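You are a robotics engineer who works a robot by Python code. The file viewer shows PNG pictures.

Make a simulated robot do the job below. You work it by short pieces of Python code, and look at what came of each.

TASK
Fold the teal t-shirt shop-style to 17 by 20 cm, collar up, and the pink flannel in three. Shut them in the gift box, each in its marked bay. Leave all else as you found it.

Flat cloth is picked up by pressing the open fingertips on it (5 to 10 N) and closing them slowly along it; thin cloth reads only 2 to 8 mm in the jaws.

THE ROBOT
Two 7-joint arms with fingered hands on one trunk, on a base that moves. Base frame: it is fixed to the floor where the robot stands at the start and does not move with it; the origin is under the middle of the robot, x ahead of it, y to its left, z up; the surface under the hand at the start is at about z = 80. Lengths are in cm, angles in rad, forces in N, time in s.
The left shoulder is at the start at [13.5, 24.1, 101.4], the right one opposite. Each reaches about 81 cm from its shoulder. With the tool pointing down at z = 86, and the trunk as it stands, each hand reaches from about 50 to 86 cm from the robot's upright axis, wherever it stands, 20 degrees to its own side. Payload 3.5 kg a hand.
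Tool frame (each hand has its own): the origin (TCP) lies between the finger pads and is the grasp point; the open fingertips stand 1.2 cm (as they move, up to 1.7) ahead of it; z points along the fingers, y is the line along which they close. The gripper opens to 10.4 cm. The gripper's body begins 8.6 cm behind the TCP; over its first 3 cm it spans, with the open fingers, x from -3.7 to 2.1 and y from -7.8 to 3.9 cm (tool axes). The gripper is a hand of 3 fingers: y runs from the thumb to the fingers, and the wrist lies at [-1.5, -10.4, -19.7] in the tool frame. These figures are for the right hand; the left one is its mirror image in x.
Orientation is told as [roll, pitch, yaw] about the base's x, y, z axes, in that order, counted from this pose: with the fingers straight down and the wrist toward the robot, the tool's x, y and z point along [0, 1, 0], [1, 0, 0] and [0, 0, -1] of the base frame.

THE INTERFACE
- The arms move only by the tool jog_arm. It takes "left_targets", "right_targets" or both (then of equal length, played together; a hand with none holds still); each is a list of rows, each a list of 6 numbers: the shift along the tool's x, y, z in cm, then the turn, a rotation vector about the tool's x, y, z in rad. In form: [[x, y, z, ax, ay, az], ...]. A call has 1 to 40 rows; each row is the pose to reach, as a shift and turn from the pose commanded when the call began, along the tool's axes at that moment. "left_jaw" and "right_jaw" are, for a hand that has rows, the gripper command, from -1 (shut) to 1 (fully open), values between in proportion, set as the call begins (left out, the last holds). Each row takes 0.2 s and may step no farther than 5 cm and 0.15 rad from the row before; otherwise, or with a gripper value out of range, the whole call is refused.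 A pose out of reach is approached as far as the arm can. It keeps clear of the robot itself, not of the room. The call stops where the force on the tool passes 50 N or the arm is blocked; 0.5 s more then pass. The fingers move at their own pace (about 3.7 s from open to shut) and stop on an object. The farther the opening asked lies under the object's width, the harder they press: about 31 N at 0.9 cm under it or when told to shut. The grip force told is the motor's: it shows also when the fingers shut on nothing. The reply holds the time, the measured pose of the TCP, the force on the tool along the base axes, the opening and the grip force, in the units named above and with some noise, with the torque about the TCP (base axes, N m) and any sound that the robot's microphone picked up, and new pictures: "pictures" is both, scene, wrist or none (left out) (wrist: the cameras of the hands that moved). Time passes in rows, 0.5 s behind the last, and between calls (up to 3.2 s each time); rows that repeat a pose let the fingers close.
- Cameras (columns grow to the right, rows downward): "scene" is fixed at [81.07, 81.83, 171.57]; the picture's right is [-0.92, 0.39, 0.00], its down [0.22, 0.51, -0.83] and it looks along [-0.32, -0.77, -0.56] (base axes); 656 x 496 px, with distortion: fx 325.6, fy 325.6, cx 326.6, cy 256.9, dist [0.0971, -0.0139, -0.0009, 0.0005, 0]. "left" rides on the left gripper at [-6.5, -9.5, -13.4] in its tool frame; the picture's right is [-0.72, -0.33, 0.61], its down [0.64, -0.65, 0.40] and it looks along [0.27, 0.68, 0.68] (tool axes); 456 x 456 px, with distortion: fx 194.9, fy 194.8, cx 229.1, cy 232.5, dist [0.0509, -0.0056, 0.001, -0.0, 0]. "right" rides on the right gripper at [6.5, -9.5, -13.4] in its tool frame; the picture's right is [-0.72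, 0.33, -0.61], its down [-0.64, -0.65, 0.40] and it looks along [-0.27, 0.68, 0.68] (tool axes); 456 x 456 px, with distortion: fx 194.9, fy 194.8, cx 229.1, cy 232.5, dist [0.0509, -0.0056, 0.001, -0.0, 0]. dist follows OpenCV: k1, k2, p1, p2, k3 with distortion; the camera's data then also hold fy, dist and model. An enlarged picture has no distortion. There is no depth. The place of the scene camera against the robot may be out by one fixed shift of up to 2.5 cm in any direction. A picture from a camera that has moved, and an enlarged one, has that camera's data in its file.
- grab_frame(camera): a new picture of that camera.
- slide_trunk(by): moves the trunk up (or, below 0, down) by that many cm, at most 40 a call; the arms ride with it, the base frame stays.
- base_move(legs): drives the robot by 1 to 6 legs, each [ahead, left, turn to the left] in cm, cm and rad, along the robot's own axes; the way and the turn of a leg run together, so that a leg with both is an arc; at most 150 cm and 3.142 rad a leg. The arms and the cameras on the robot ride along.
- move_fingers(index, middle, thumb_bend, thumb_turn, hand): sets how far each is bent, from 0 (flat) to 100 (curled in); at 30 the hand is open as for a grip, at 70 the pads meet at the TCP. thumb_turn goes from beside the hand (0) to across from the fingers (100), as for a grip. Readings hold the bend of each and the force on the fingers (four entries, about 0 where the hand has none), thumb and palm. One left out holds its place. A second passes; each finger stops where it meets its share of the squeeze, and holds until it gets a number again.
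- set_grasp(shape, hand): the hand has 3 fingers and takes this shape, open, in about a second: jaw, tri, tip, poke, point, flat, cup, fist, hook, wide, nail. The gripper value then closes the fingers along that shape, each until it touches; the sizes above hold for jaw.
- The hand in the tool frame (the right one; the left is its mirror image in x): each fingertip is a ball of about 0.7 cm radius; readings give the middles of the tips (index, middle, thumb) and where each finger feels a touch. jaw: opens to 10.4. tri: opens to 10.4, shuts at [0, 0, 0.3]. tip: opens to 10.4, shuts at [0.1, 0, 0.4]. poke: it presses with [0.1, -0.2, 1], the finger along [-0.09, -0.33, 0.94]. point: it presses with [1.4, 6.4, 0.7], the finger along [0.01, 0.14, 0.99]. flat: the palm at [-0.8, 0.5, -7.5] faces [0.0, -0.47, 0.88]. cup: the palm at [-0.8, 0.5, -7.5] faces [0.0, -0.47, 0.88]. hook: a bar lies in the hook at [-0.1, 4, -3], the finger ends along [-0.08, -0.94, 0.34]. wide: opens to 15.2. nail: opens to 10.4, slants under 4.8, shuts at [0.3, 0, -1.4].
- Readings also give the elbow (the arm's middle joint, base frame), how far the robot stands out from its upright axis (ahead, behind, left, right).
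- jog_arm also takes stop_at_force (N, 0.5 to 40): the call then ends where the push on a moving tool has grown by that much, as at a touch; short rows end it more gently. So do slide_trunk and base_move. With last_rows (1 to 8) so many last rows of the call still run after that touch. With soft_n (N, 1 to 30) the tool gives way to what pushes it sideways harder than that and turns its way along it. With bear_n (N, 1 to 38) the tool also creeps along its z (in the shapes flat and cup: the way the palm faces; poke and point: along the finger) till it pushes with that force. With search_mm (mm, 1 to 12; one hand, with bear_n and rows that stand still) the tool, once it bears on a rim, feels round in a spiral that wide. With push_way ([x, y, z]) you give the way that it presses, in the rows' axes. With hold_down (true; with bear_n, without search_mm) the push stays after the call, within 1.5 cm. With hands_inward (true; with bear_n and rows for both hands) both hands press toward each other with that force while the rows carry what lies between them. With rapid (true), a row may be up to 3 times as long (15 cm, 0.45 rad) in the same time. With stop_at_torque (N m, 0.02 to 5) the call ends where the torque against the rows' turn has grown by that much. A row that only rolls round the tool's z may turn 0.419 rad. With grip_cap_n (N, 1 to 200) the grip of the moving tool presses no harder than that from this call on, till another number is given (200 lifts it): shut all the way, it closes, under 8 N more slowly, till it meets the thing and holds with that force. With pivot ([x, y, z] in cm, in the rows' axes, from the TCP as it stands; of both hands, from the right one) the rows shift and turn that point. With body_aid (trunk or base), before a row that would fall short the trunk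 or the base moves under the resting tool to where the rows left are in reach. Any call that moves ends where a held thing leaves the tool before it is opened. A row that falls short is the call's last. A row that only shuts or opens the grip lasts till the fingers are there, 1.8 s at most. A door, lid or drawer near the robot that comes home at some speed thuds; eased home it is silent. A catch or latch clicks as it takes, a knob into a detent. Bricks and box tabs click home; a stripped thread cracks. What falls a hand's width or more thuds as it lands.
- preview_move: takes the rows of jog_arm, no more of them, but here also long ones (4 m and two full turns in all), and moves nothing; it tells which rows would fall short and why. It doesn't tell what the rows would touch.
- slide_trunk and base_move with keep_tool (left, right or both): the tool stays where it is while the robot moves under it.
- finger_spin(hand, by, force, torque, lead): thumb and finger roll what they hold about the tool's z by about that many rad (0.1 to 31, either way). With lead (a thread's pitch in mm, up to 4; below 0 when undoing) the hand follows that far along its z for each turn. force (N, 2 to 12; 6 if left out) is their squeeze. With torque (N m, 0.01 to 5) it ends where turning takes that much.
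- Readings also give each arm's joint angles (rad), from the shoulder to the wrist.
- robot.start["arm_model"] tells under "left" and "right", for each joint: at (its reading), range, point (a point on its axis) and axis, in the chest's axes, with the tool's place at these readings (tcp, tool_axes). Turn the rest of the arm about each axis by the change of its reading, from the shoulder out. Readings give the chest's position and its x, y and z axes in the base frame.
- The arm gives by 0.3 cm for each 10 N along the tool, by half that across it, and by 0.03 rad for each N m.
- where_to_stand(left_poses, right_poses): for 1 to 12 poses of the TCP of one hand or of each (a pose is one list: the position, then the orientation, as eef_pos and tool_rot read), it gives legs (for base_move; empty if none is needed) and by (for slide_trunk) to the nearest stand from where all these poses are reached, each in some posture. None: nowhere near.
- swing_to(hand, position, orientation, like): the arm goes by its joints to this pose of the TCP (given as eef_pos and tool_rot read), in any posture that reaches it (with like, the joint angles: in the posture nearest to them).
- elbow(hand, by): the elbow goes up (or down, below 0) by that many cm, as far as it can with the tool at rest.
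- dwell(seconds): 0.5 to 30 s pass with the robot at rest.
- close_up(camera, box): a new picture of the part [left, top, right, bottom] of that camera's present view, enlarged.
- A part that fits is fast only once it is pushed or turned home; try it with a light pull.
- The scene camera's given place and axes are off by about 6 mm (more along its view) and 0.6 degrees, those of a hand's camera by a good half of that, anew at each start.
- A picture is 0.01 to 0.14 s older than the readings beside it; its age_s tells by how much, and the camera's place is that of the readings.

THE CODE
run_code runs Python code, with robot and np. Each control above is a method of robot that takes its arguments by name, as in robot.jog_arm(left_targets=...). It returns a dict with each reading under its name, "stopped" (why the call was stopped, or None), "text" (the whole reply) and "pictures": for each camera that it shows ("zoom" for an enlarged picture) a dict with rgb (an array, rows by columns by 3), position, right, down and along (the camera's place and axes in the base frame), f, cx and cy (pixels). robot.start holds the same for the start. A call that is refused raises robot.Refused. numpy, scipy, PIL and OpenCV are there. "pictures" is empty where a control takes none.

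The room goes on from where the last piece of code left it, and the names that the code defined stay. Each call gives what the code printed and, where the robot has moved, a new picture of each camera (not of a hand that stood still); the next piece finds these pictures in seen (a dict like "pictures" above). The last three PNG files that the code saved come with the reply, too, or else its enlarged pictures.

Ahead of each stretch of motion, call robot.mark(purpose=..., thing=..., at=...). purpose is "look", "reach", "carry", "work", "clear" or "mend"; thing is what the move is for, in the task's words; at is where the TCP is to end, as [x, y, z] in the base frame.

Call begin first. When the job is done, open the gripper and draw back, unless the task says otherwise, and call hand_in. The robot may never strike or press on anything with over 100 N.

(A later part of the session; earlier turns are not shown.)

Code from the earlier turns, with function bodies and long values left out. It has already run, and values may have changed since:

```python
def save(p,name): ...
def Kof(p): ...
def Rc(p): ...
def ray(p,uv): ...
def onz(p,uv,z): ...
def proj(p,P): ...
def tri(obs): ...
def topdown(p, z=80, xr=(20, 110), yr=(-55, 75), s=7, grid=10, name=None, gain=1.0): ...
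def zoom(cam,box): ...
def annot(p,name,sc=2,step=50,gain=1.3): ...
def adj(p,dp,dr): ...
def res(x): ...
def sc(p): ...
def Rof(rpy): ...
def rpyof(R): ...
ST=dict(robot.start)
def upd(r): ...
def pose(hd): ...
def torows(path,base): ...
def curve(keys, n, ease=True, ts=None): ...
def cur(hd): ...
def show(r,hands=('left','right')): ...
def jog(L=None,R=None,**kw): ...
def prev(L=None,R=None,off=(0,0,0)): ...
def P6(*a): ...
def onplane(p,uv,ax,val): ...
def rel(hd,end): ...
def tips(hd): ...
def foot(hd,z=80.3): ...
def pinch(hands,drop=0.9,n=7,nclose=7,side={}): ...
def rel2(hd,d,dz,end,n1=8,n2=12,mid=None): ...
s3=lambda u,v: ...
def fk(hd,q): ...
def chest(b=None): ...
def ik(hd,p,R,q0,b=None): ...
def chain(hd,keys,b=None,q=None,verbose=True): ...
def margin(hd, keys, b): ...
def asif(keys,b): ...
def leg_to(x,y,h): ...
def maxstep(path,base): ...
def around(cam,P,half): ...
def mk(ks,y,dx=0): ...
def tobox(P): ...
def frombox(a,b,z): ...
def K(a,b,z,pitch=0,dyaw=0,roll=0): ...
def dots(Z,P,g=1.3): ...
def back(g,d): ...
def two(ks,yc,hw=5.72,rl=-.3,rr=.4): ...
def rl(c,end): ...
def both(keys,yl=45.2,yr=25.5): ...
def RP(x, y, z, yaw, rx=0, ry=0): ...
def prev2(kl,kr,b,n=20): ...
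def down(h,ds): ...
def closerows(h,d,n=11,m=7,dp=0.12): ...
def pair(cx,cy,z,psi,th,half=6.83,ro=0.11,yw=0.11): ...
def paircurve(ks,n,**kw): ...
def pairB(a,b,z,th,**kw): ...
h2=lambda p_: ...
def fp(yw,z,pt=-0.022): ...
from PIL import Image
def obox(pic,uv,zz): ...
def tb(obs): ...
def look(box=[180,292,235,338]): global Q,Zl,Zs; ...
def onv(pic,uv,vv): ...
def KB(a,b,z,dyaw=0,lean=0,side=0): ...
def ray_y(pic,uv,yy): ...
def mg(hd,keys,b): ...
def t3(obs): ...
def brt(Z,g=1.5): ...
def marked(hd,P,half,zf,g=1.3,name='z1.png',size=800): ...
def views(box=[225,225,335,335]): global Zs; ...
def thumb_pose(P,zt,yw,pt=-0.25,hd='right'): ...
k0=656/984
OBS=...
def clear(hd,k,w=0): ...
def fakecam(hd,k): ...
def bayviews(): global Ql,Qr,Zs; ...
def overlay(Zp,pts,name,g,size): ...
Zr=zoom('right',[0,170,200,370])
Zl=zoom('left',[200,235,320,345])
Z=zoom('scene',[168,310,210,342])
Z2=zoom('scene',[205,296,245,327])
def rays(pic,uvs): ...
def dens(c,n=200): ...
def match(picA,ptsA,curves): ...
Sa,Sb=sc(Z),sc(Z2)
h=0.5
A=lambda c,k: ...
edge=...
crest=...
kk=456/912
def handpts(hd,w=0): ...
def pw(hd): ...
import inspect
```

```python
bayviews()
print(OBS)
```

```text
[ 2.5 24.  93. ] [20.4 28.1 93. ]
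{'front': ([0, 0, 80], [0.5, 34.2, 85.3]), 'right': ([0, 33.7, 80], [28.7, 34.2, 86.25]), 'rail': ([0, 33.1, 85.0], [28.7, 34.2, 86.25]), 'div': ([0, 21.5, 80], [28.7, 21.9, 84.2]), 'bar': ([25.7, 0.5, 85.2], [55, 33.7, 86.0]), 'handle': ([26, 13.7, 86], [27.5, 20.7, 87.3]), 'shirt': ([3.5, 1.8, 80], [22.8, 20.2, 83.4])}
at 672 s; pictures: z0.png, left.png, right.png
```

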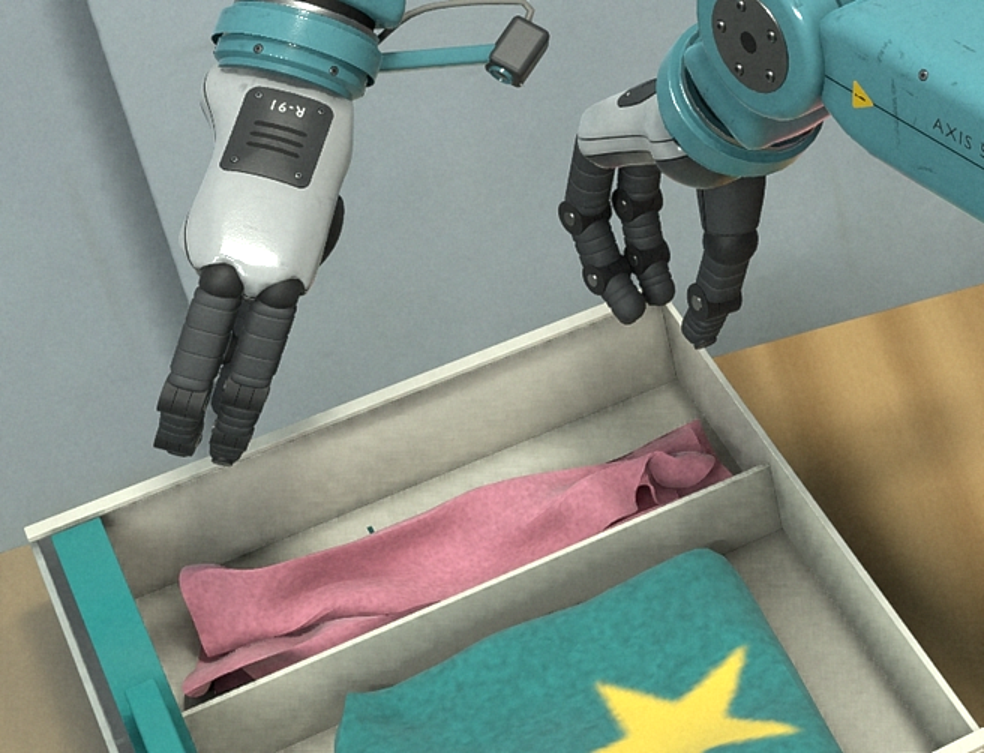

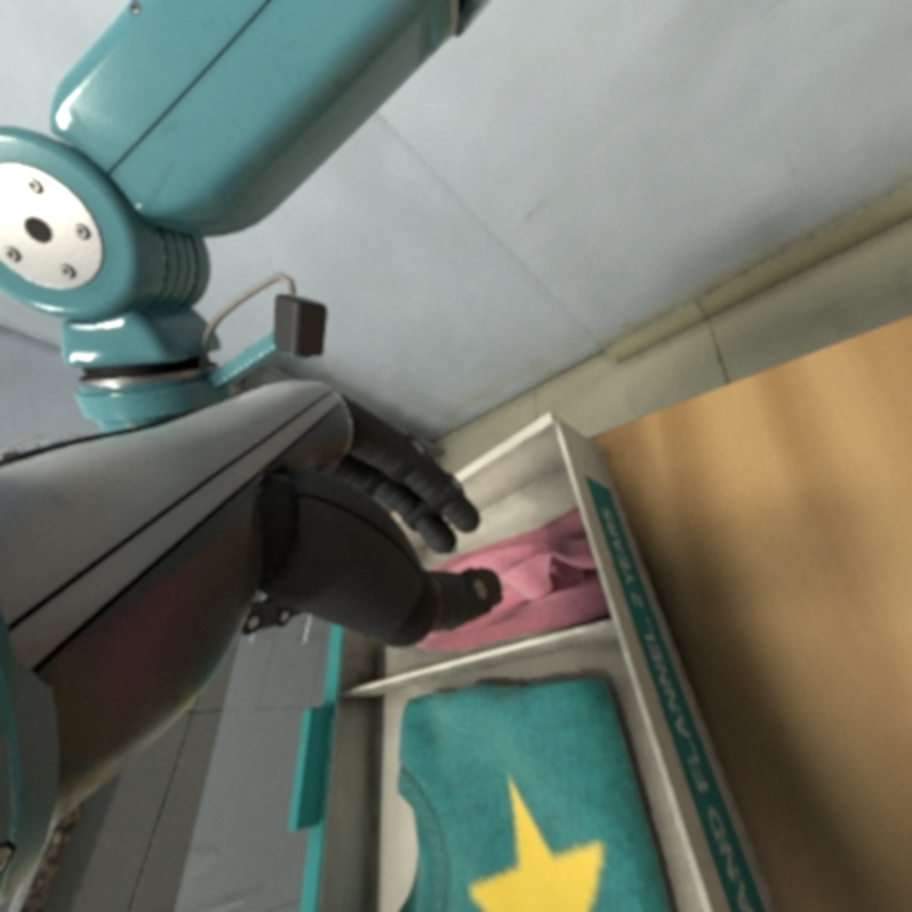

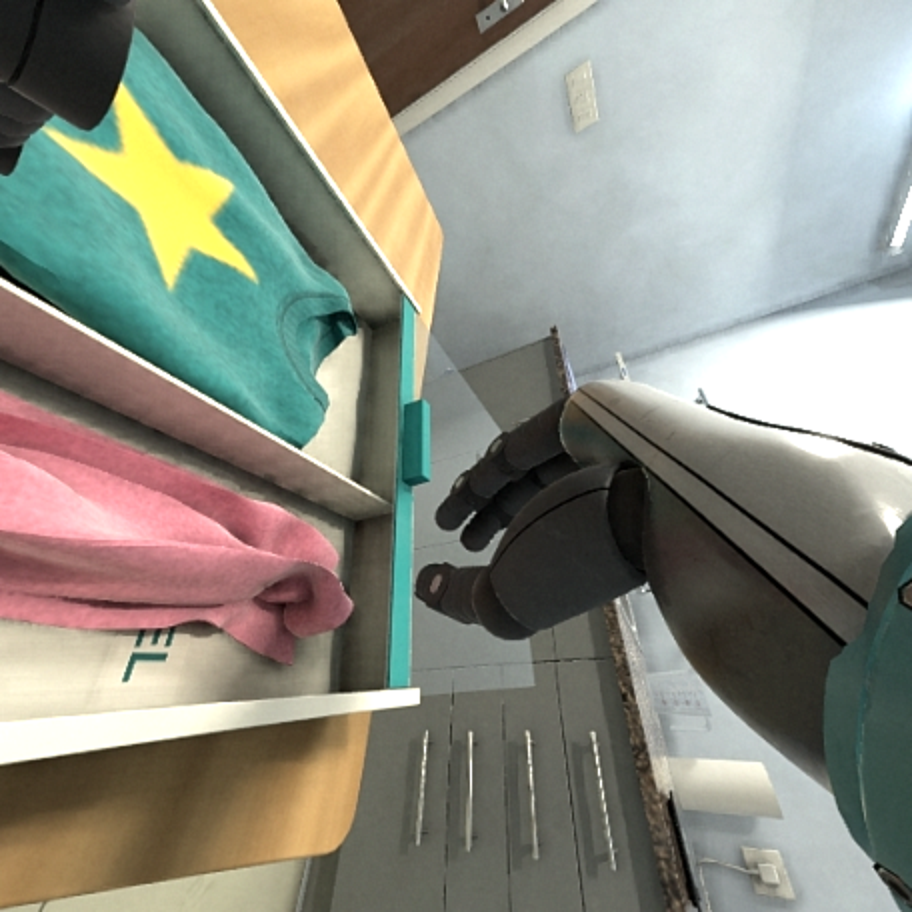

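```python
ks=[list(cur('right')),KB(16,27.8,88,1.38,0.27),KB(15.5,27.8,85.3,1.4,0.25),KB(15.5,27.8,83.0,1.4,0.25)]
Rr=curve(ks,12)
print([clear('right',k,1.9) for k in Rr])
p=prev(None,Rr)
if 'every row' in p['text']:
    robot.mark(purpose='reach',thing='pink flannel',at=[float(x) for x in ks[-1][:3]])
    jog(None,Rr)
    bayviews()
```

```text
[('rail', 6.5, 91.4), ('rail', 6.4, 91.3), ('rail', 6.1, 90.9), ('rail', 5.7, 90.3), ('rail', 5.1, 89.5), ('rail', 4.3, 88.6), ('rail', 3.6, 87.6), ('rail', 3.0, 86.6), ('rail', 2.3, 85.3), ('rail', 1.9, 83.9), ('rail', 1.6, 82.6), ('rail', 1.4, 81.6)]
every row is in reach
right fingertips at the last pose, as now bent (base frame): [[90.8, -14.5, 82.6], [92.4, -14.4, 83.0], [91.5, -17.7, 82.7]]
t 674.7 stopped None
  right [ 91.31 -16.04  82.99] [-0.248 -0.038  1.614] F [-0.4  0.   0.4] w 1.89 g 0.1 ff [0.0, 0.0, 0.1, 0.1, 0.1, 0.0]
[ 2.5 24.  93. ] [15.5 27.8 83. ]
at 675 s; pictures: scene, right, z0.png, left.png, right.png
```

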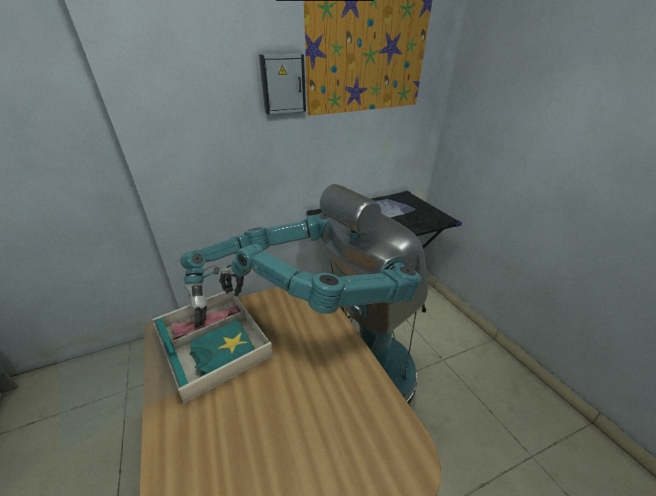

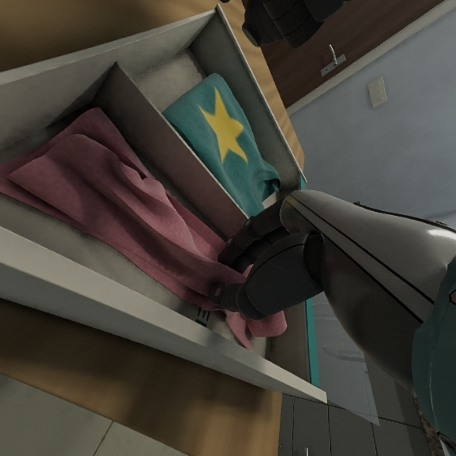

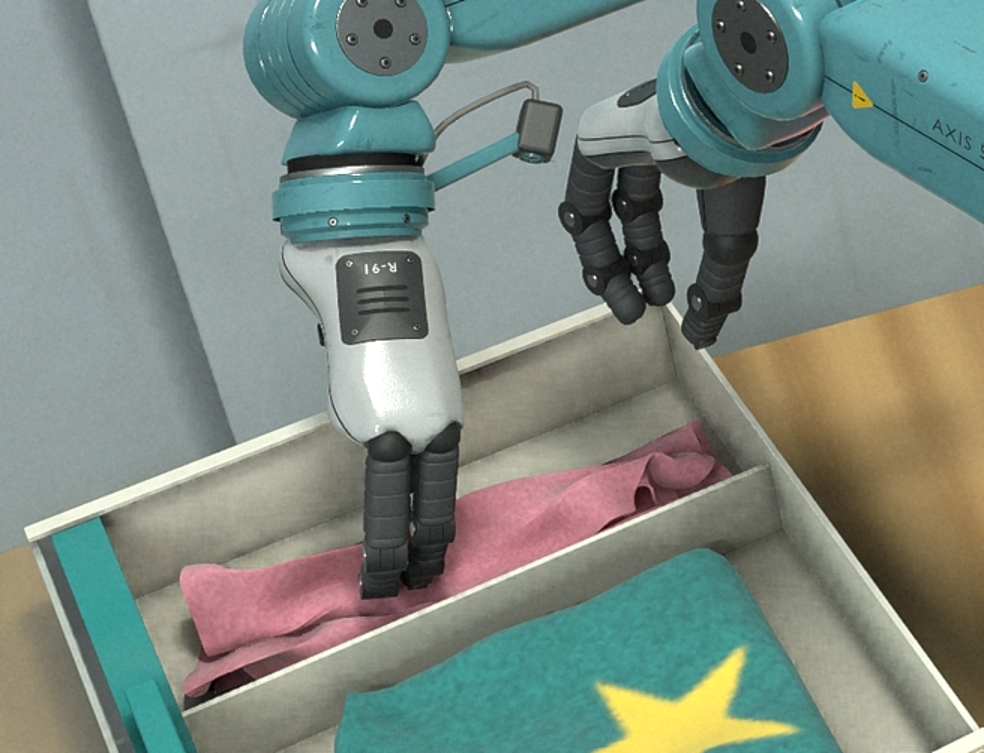

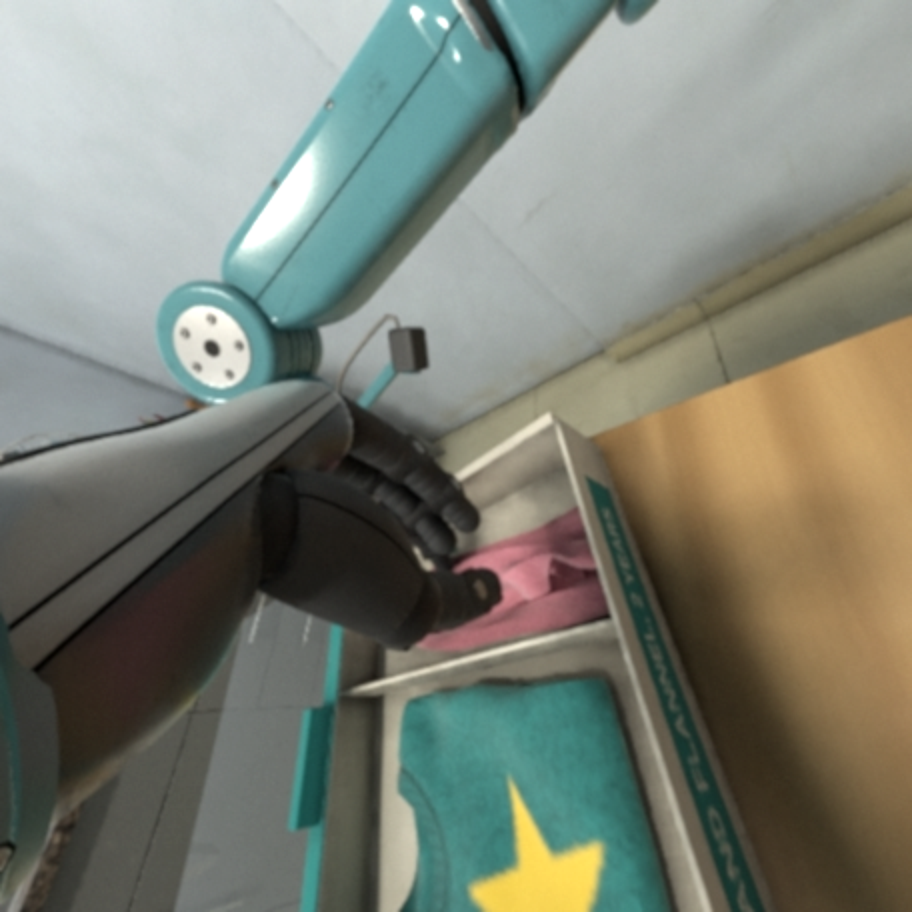

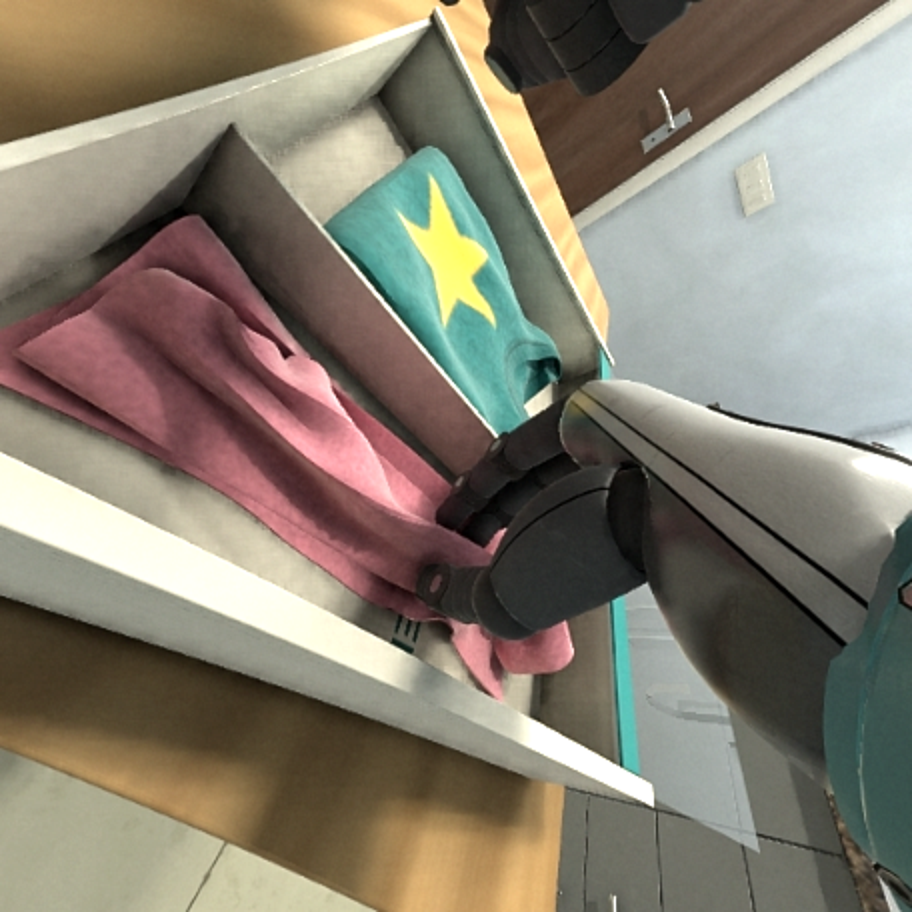

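```python
robot.mark(purpose='work',thing='pink flannel',at=[float(x) for x in frombox(15.5,27.8,81.8)])
r=upd(robot.jog_arm(right_targets=down('right',[0.5,0.9,1.05,1.05,1.05]),bear_n=5,push_way=pw('right')));show(r,['right']);print([np.round(tobox(t),1) for t in tips('right')])
r=upd(robot.jog_arm(right_targets=[[0]*6]*5,right_jaw=-0.28,bear_n=5,push_way=pw('right')));show(r,['right']);print([np.round(tobox(t),1) for t in tips('right')])
bayviews()
```

```text
t 676.4 stopped None
  right [ 91.29 -15.99  81.92] [-0.248 -0.042  1.613] F [-2.4 -0.2  7.5] w 1.57 g 0.0 ff [0.1, 0.0, 0.0, 0.0, 0.0, 0.0]
[array([15.3, 26.2, 81.5]), array([16.9, 26.3, 81.9]), array([15.2, 29.3, 81.5])]
t 678.3 stopped None
  right [ 91.29 -16.03  81.73] [-0.248 -0.044  1.614] F [ 0.2 -0.3  6.1] w 2.06 g 0.1 ff [0.1, 0.0, 0.0, 0.0, 0.3, 0.0]
[array([15.2, 26.1, 81.4]), array([16.8, 26.4, 81.8]), array([15.2, 29.2, 81.5])]
[ 2.4 24.  93. ] [15.4 27.7 81.7]
at 679 s; pictures: scene, right, z0.png, left.png, right.png
```

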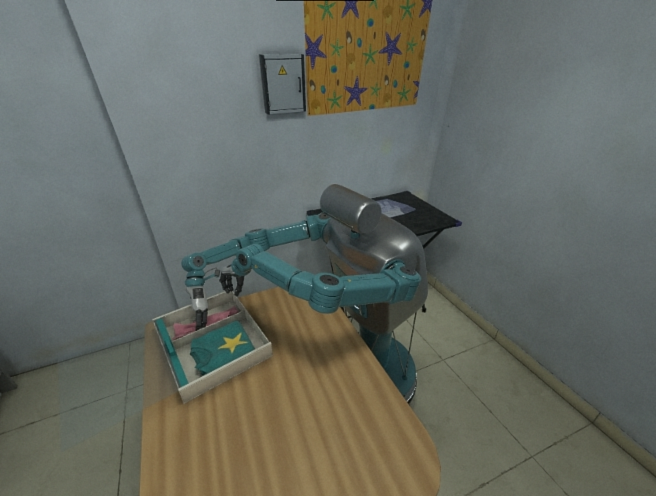

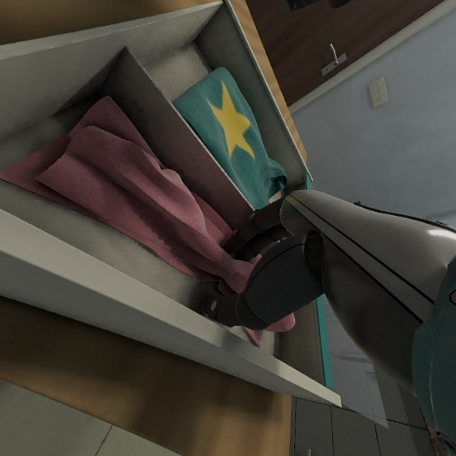

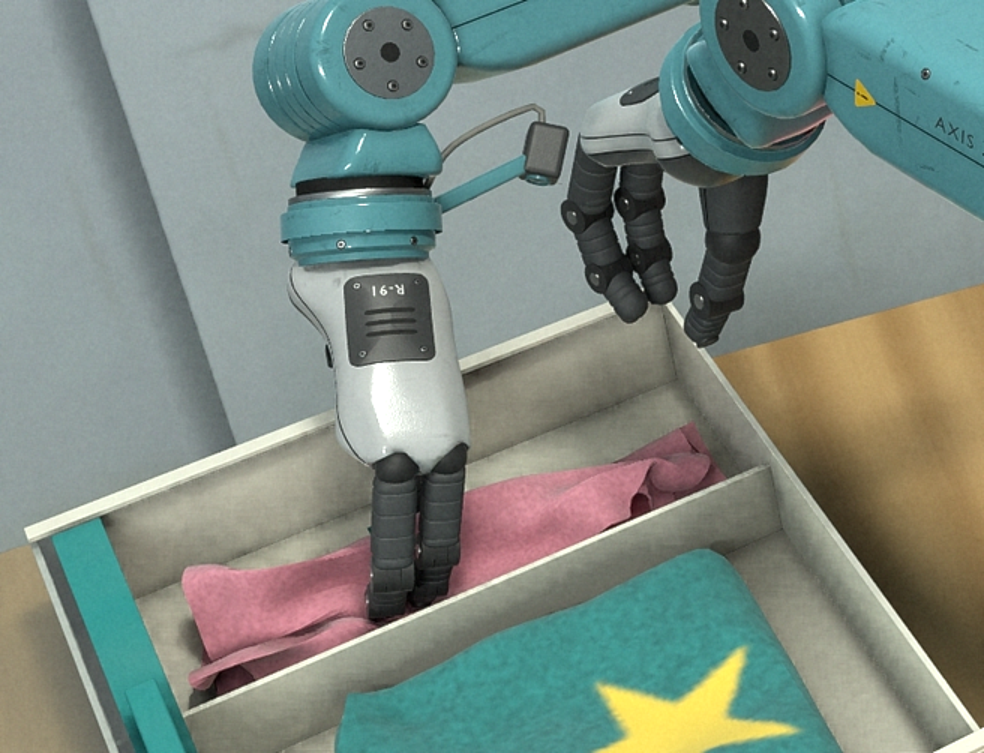

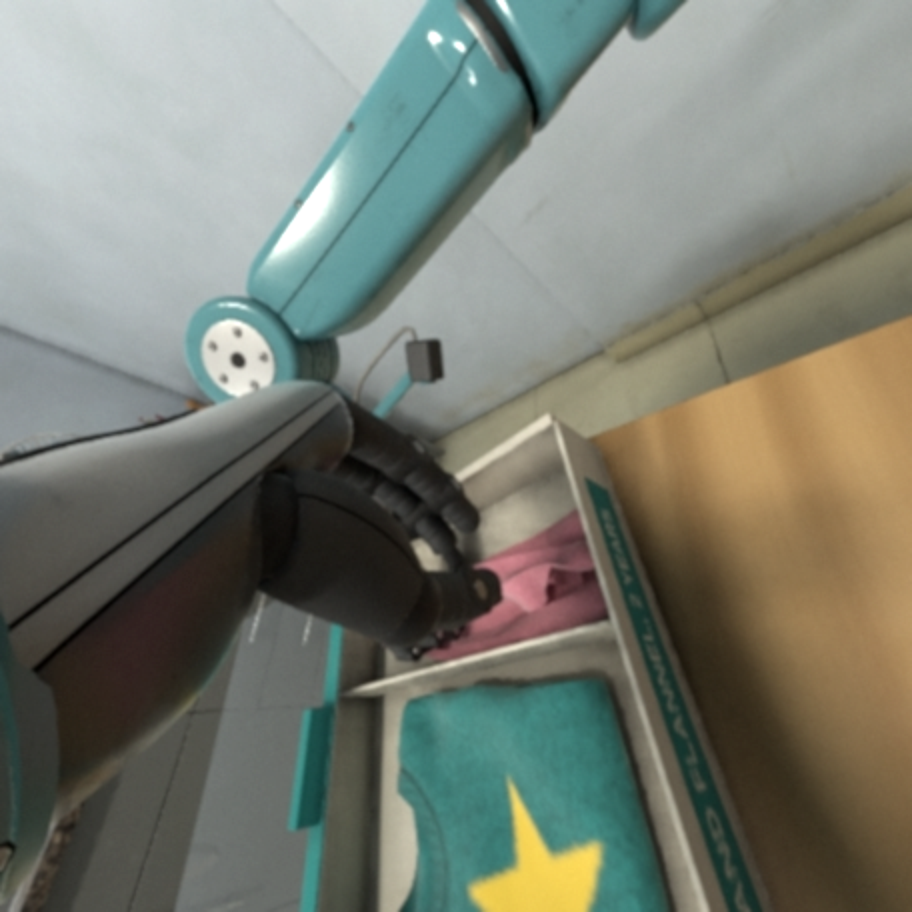

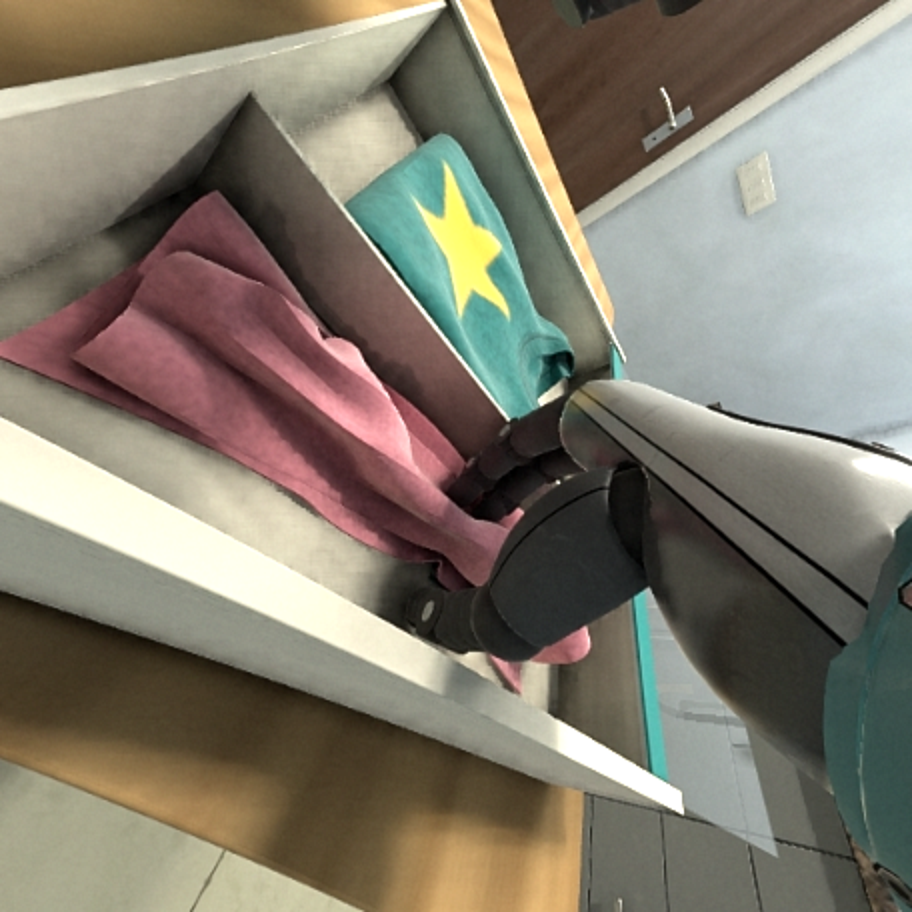

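```python
r=robot.grab_frame(camera='right'); print([k for k in r.keys()])
Z1=zoom('right',[170,190,310,330]); Image.fromarray(brt(Z1,2.2)).resize((900,900),Image.BICUBIC).save('z1.png')
Z2=zoom('right',[0,70,240,310]); Image.fromarray(brt(Z2,2.0)).resize((900,900),Image.BICUBIC).save('z2.png')
Z3=sc(zoom('scene',[168,300,220,342])); Image.fromarray(brt(Z3,1.6)).resize((984,795),Image.BICUBIC).save('z3.png')
for nm,uv in dict(nearL=(215,190),nearR=(3,350),edge1=(220,450),edge2=(300,497),edge3=(400,557),edge4=(435,565),far=(520,692)).items():
    print(nm,obox(Qr,(uv[0]/2,uv[1]/2),80.7))
```

```text
['stopped', 'text', 'taken', 'pictures']
nearL [ 1.1 21.6 80.7]
nearR [ 1.8 30.4 80.7]
edge1 [ 6.2 29.6 80.7]
edge2 [ 9.  29.4 80.7]
edge3 [13.9 29.1 80.7]
edge4 [16.  28.4 80.7]
far [24.2 31.3 80.7]
at 680 s; pictures: z1.png, z2.png, z3.png
```

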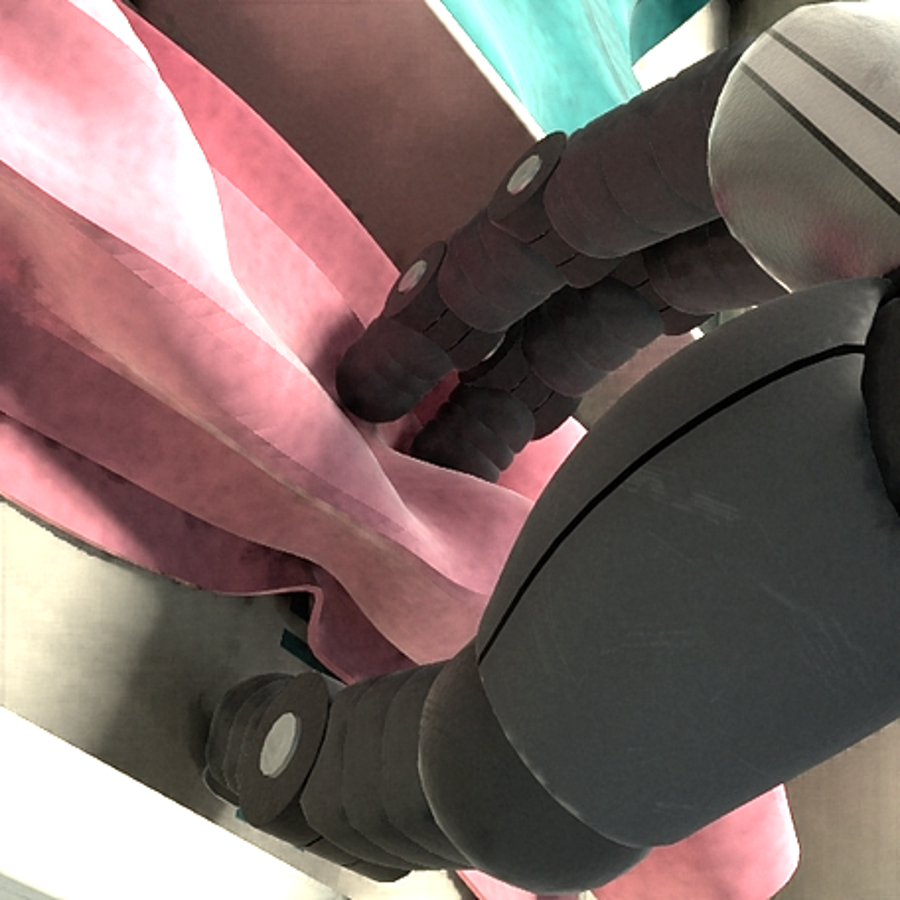

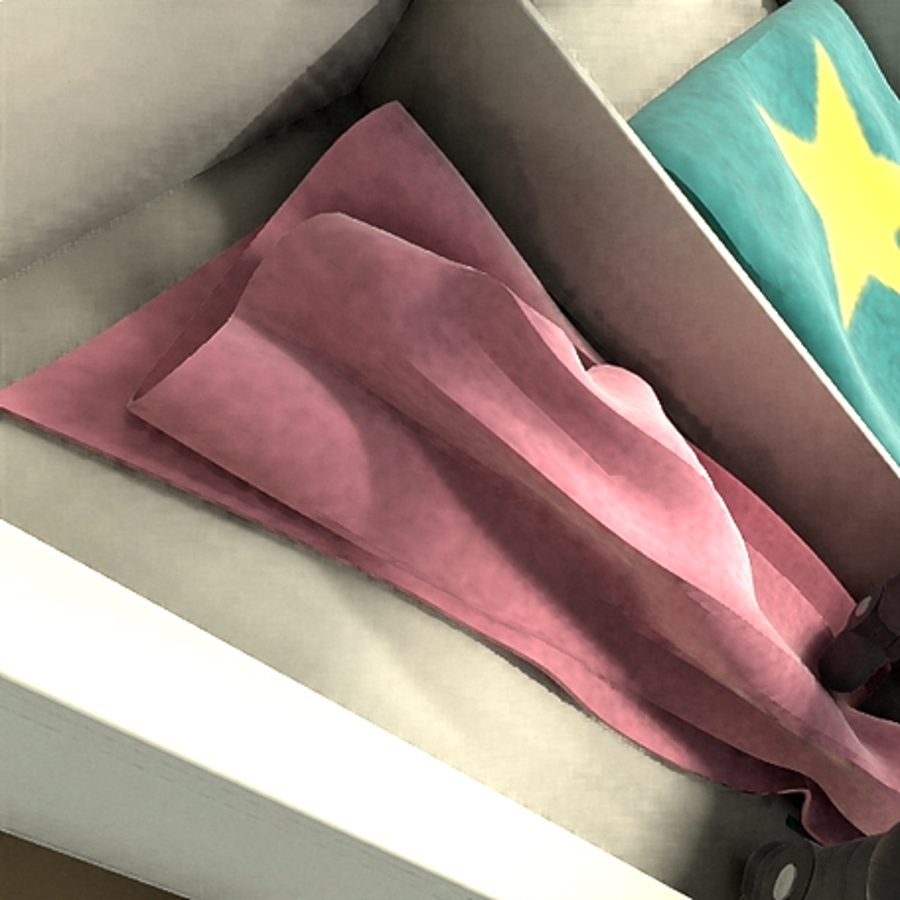

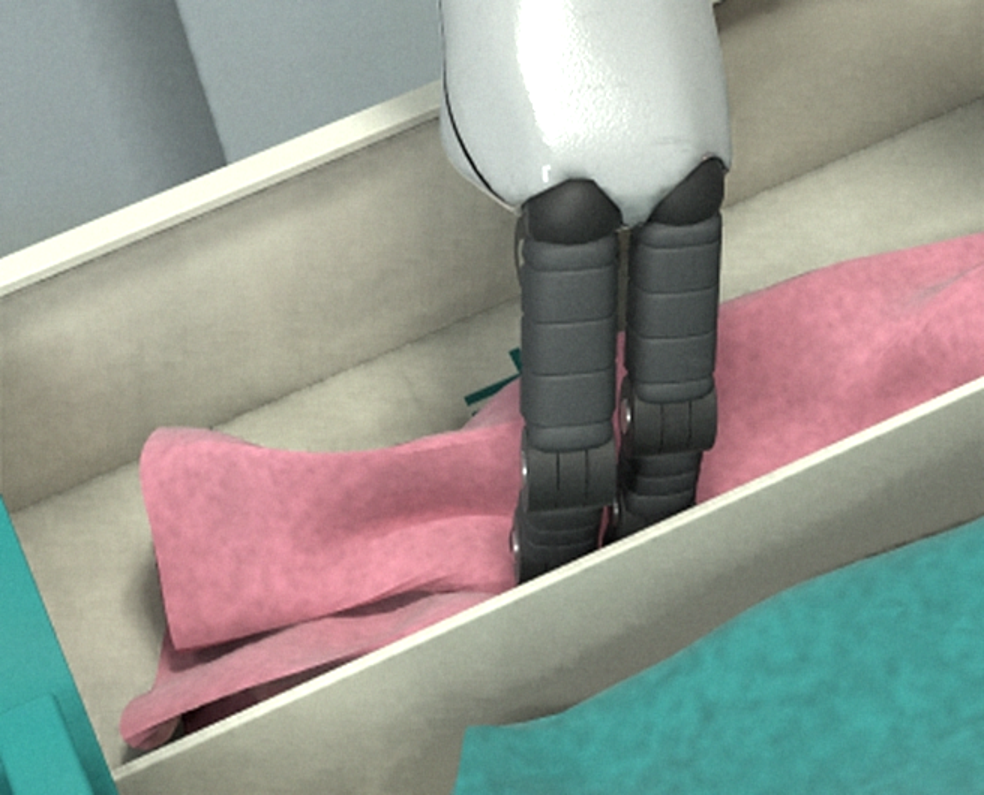

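```python
QrA=Qr; Z1A=Z1; Z2A=Z2
ks=[list(cur('right')),KB(15.3,27.7,83.5,1.4,0.25),KB(14.5,27.0,86.0,1.42,0.2)]
Rr=curve(ks,6)
print([clear('right',k,3.7) for k in Rr])
robot.mark(purpose='mend',thing='pink flannel',at=[float(x) for x in ks[-1][:3]])
jog(None,Rr)
Zs=sc(zoom('scene',[168,296,245,342])); Image.fromarray(brt(Zs,1.6)).resize((1230,735),Image.BICUBIC).save('z0.png')
Z2=zoom('right',[0,120,180,300]); Image.fromarray(brt(Z2,2.0)).resize((900,900),Image.BICUBIC).save('z2.png')
Z1=zoom('right',[150,200,310,360]); Image.fromarray(brt(Z1,2.0)).resize((900,900),Image.BICUBIC).save('z1.png')
```

```text
[('rail', 0.9, 81.1), ('rail', 1.1, 82.0), ('rail', 1.2, 82.9), ('rail', 1.5, 83.7), ('div', 1.7, 84.3), ('div', 1.8, 84.7)]
t 681.3 stopped None
  right [ 90.23 -15.51  85.68] [-0.195 -0.025  1.632] F [0.2 0.4 0. ] w 3.81 g 0.1 ff [0.0, 0.0, 0.1, 0.0, 0.1, 0.0]
at 681 s; pictures: scene, right, z0.png, z2.png, z1.png
```

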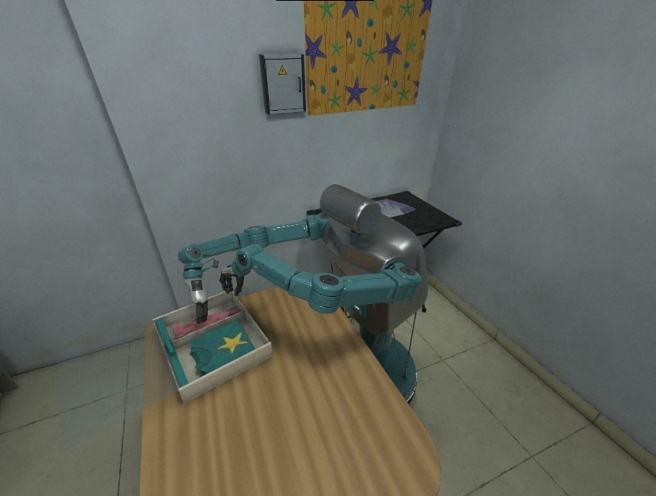

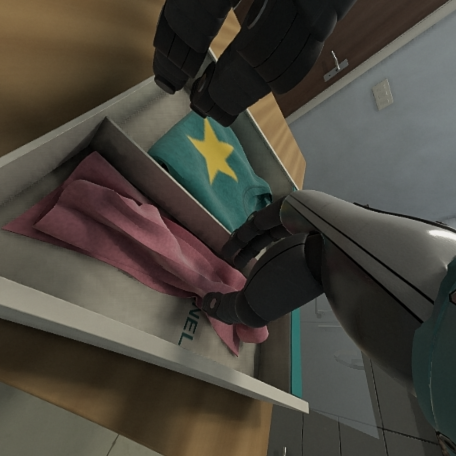

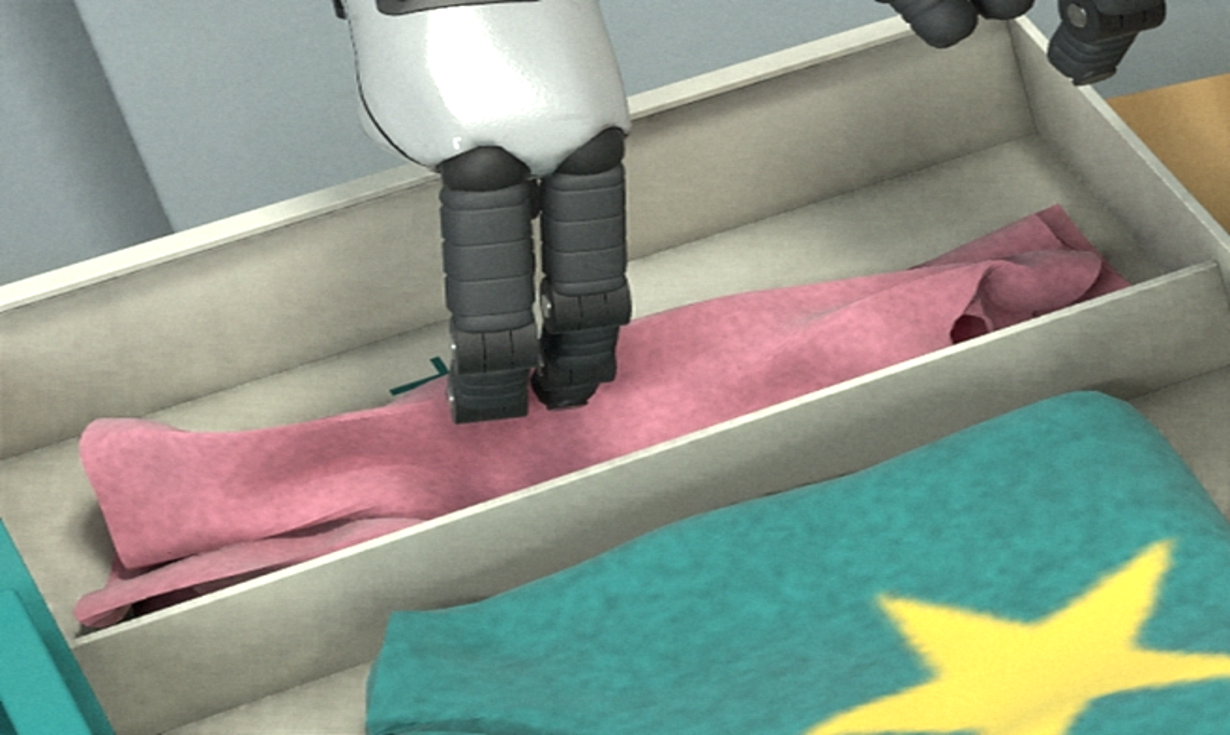

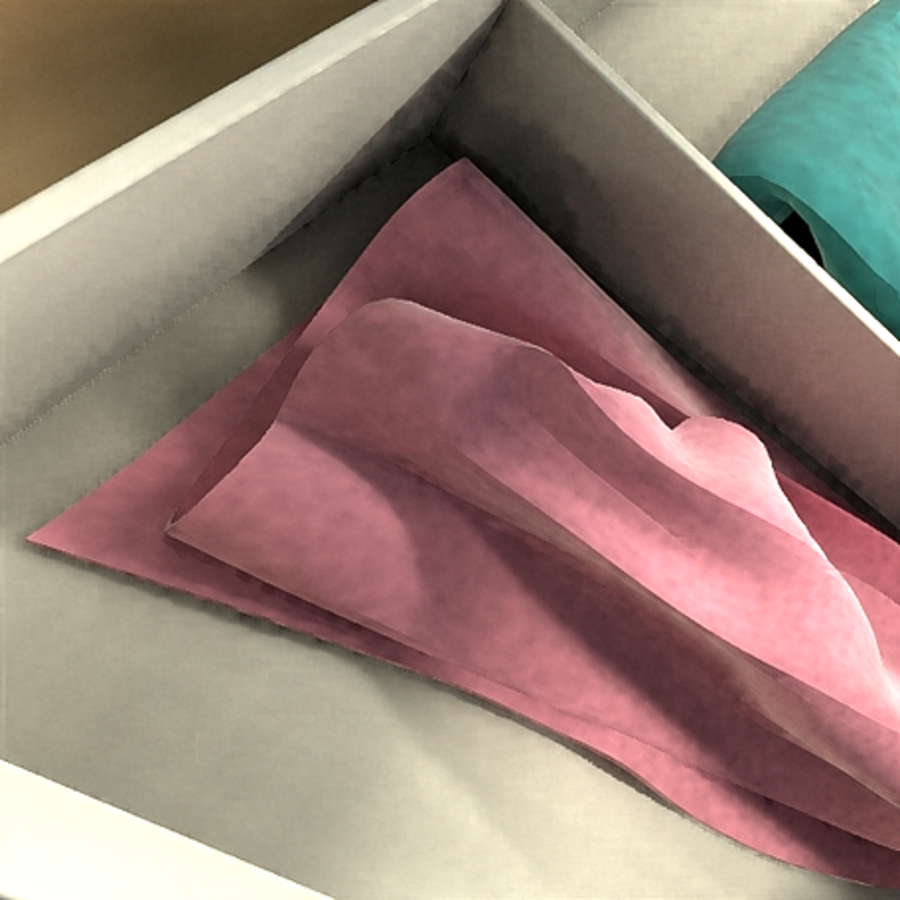

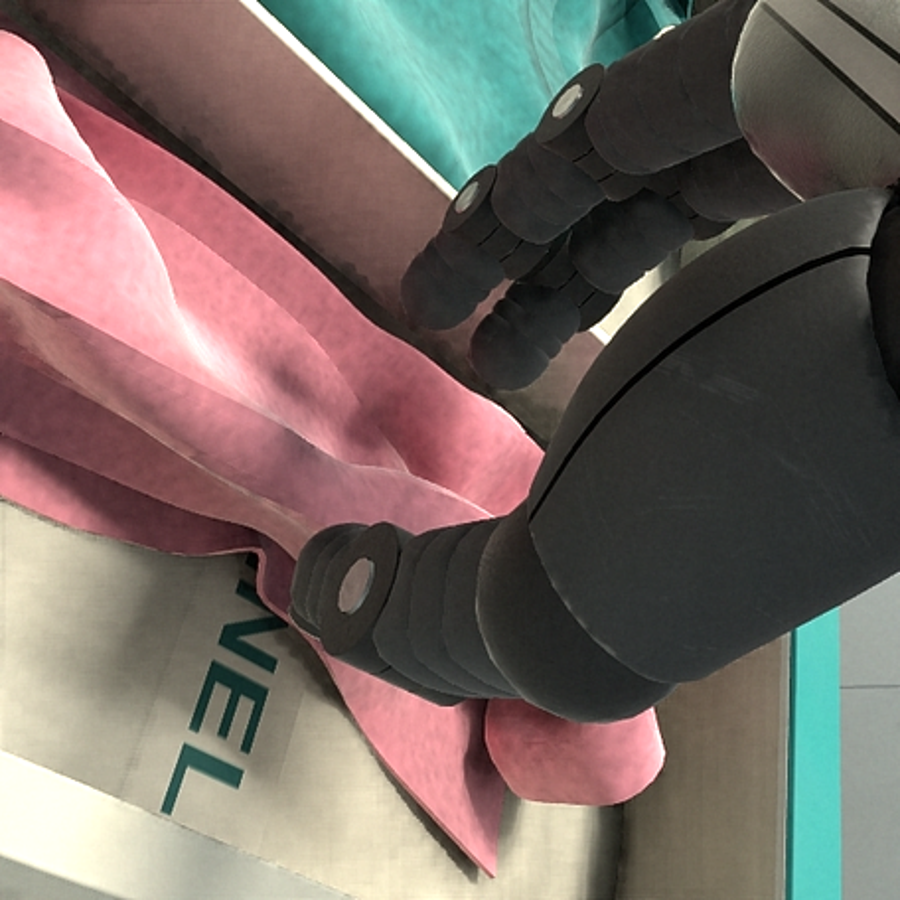

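```python
print(Z1['rgb'].shape,Z2['rgb'].shape,Z1A['rgb'].shape,Z2A['rgb'].shape,Zs['rgb'].shape)
def s9(Z,p,W=900): k=Z['rgb'].shape[1]/W; return (p[0]*k,p[1]*k)
for nm,pa,pb in [('nose',(398,102),(465,158)),('rfold near',(130,405),(168,528)),('crest1 near',(235,318),(277,422)),('crest2 near',(330,213),(392,298)),('notch',(588,370),(673,428)),('bump',(612,366),(712,418))]:
    print(nm,tb([(Z2A,s9(Z2A,pa)),(Z2,s9(Z2,pb))]))
print('pleat',tb([(Z1A,s9(Z1A,(318,588))),(Z1,s9(Z1,(260,550)))]))
def cv_(Z,pts): return [s9(Z,p) for p in pts]
# right fold
print('rfold',match(Z1,cv_(Z1,[(0,432),(100,470),(200,505),(262,532)]),[(Z1A,cv_(Z1A,[(0,412),(100,462),(200,515),(310,556),(400,655)]))]))
print('free',match(Z1,cv_(Z1,[(135,205),(240,270),(320,350),(385,440),(408,472)]),[(Z1A,cv_(Z1A,[(215,178),(300,255),(365,325)]))]))
print('crestL',match(Z1,cv_(Z1,[(60,100),(130,205),(175,300),(250,400),(350,462),(490,512)]),[(Z1A,cv_(Z1A,[(115,0),(165,85),(215,180),(235,280),(300,360),(375,440),(520,500)]))]))
for nm,p in dict(bot1=(0,497),bot2=(100,540),bot3=(200,556),bot4=(330,670),bot5=(400,790),cor=(494,878)).items(): print(nm,obox(Z1,s9(Z1,p),80.7))
for nm,p in dict(l1=(60,85),l2=(200,178),l3=(300,255),l4=(390,332),l5=(500,405)).items(): print(nm,obox(Z1,s9(Z1,p),81.3),obox(Z1,s9(Z1,p),82))
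for nm,p in dict(f1=(135,205),f2=(240,270),f3=(320,350),f4=(385,440),f5=(408,472)).items(): print(nm,obox(Z1,s9(Z1,p),81.3),obox(Z1,s9(Z1,p),82))
```

```text
(456, 456, 3) (456, 456, 3) (456, 456, 3) (456, 456, 3) (502, 656, 3)
nose (array([ 1.5, 22.9, 81.8]), array([0., 0.]))
rfold near (array([ 2.6, 29.8, 81. ]), array([0.01, 0.01]))
crest1 near (array([ 2.5, 28. , 81.3]), array([0.02, 0.02]))
crest2 near (array([ 2.3, 25.6, 81.6]), array([0.04, 0.04]))
notch (array([ 6.3, 25. , 82.5]), array([0.02, 0.02]))
bump (array([ 6.7, 24.1, 82.2]), array([0.02, 0.02]))
pleat (array([15.5, 28.5, 81.5]), array([0.01, 0.01]))
rfold [[10.5, 29.0, 81.1, 0.01], [12.3, 28.6, 81.0, 0.0], [14.4, 28.2, 81.0, 0.0], [15.5, 28.3, 81.5, 0.01]]
free [[9.8, 25.8, 83.4, 0.73], [13.1, 24.1, 81.3, 0.0], [15.2, 24.6, 81.7, 0.31], [13.9, 28.0, 85.9, 2.23], [12.5, 29.6, 88.1, 2.69]]
crestL [[8.1, 25.0, 83.2, 0.37], [9.8, 25.7, 83.1, 0.02], [11.5, 26.2, 82.6, 0.01], [13.3, 27.2, 83.0, 0.0], [15.1, 27.4, 83.8, 0.01], [20.7, 25.3, 81.8, 1.21]]
bot1 [11.2 29.7 80.7]
bot2 [13.  29.5 80.7]
bot3 [14.9 28.9 80.7]
bot4 [18.5 29.5 80.7]
bot5 [21.  30.7 80.7]
cor [24.2 31.4 80.7]
l1 [ 8.4 23.3 81.3] [ 8.2 23.9 82. ]
l2 [11.5 23.  81.3] [11.2 23.5 82. ]
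l3 [14.2 22.9 81.3] [13.8 23.4 82. ]
l4 [17.1 22.9 81.3] [16.5 23.4 82. ]
l5 [20.9 22.5 81.3] [20.1 23.1 82. ]
f1 [10.7 24.4 81.3] [10.4 24.8 82. ]
f2 [13.1 24.  81.3] [12.7 24.5 82. ]
f3 [15.5 24.4 81.3] [15.  24.8 82. ]
f4 [17.8 25.1 81.3] [17.2 25.6 82. ]
f5 [18.6 25.4 81.3] [18.  25.8 82. ]
at 681 s; pictures: none, as the robot has not moved
```

```python
print({k:v for k,v in ST.items() if k.startswith('right') and 'joint' not in k})
print({k:v for k,v in ST.items() if k.startswith('left') and 'joint' not in k})
for a_ in (13.0,):
  for side in (0,0.1,-0.1):
    for b_ in (26.0,26.3):
        k=KB(a_,b_,81.75,1.45,0.12,side); print(a_,side,b_,clear('right',k,0.8),mg('right',[k],(16.16,-12.64,0.168)))
```

```text
{'right_eef_pos': [90.23, -15.51, 85.68], 'right_tool_rot': [-0.195, -0.025, 1.632], 'right_ft_force': [0.2, 0.4, 0.0], 'right_ft_torque': [-0.06, 0.05, -0.01], 'right_width': 3.81, 'right_grasp_force': 0.1, 'right_shape': 'jaw', 'right_bend': [56.0, 56.0, 55.0, 100.0], 'right_finger forces': [0.0, 0.0, 0.1, 0.0, 0.1, 0.0], 'right_fingertips': [[0.61, 2.64, 0.44], [-1.11, 2.66, 0.42], [-0.04, -2.66, 0.25]], 'right_elbow': [63.3, -37.5, 100.4], 'right_mean force': [-0.18, 0.29, 3.83], 'right_touch': [None, None, [0.47, -2.65, 1.16]]}
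{'left_eef_pos': [77.77, -15.12, 93.02], 'left_tool_rot': [0.147, -0.047, -1.04], 'left_ft_force': [0.0, -0.3, -0.4], 'left_ft_torque': [0.02, 0.01, 0.0], 'left_width': 1.89, 'left_grasp_force': 0.1, 'left_shape': 'jaw', 'left_bend': [63.0, 63.0, 63.0, 100.0], 'left_finger forces': [0.0, 0.0, 0.0, 0.0, 0.0, 0.0], 'left_fingertips': [[-0.58, 1.63, 0.31], [1.1, 1.57, 0.4], [-0.05, -1.73, 0.37]], 'left_elbow': [54.4, 16.4, 109.2], 'left_mean force': [0.16, -0.33, -0.61], 'left_touch': [None, None, [-0.3, -2.53, 1.21]], 'left hand out of reach, approached as far as the arm can': 'row 12 (row 12: the arm is stretched; short by 0.1 cm and 0.0 rad)'}
13.0 0 26.0 ('div', 0.2, 80.5) (0.0, 55.8, 0.68)
13.0 0 26.3 ('div', 0.4, 80.5) (0.0, 55.8, 0.67)
13.0 0.1 26.0 ('div', 0.5, 80.5) (0.0, 56.1, 0.67)
13.0 0.1 26.3 ('div', 0.7, 80.5) (0.0, 56.2, 0.67)
13.0 -0.1 26.0 ('div', -0.2, 80.4) (0.0, 55.6, 0.67)
13.0 -0.1 26.3 ('div', 0.0, 80.4) (0.0, 55.7, 0.67)
at 681 s; pictures: none, as the robot has not moved
```

```python
ks=[list(cur('right')),KB(14.2,26.0,85.5,1.48,0.1),KB(14.0,25.65,84.9,1.5,0.05)]
R1=curve(ks,7)
ks2=[ks[-1],KB(14.0,25.65,83.6,1.5,0.05),KB(14.0,26.05,82.6,1.5,0.05),KB(14.0,26.25,82.1,1.5,0.05)]
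R2=curve(ks2,7)
print([clear('right',k,w) for k,w in zip(R1+R2,[3.8,3.6,3.2,2.6,2,1.5,1]+[0.7]*7)])
p=prev(None,R1+R2)
if 'every row' in p['text']:
    robot.mark(purpose='reach',thing='pink flannel',at=[float(x) for x in ks2[-1][:3]])
    jog(None,R1+R2,right_jaw=-0.87)
    print([np.round(tobox(t),1) for t in tips('right')],ST['right_bend'])
    Z1=zoom('right',[120,170,300,350]); Image.fromarray(brt(Z1,2.2)).resize((900,900),Image.BICUBIC).save('z1.png')
```

```text
[('div', 1.4, 84.4), ('div', 1.3, 84.4), ('div', 1.2, 84.3), ('div', 1.2, 84.3), ('div', 1.1, 84.2), ('div', 1.1, 83.9), ('div', 1.1, 83.7), ('div', 1.1, 83.4), ('div', 0.9, 83.0), ('div', 0.7, 82.5), ('div', 0.5, 82.0), ('div', 0.6, 81.6), ('div', 0.5, 81.2), ('div', 0.5, 80.9)]
right hand would fall short: row 6, 7, 8, 9, 10, 11, 12, 13, 14 (row 6: the arm is stretched; short by 0.3 cm and 0.017 rad; the last pose is in reach with the trunk moved by -5.0 cm; with body_aid the robot looks for a place from which the rows are in reach)
right fingertips at the last pose, as now bent (base frame): [[88.6, -12.4, 81.7], [90.3, -12.1, 81.8], [90.0, -17.5, 81.8]]
at 681 s; pictures: scene
```

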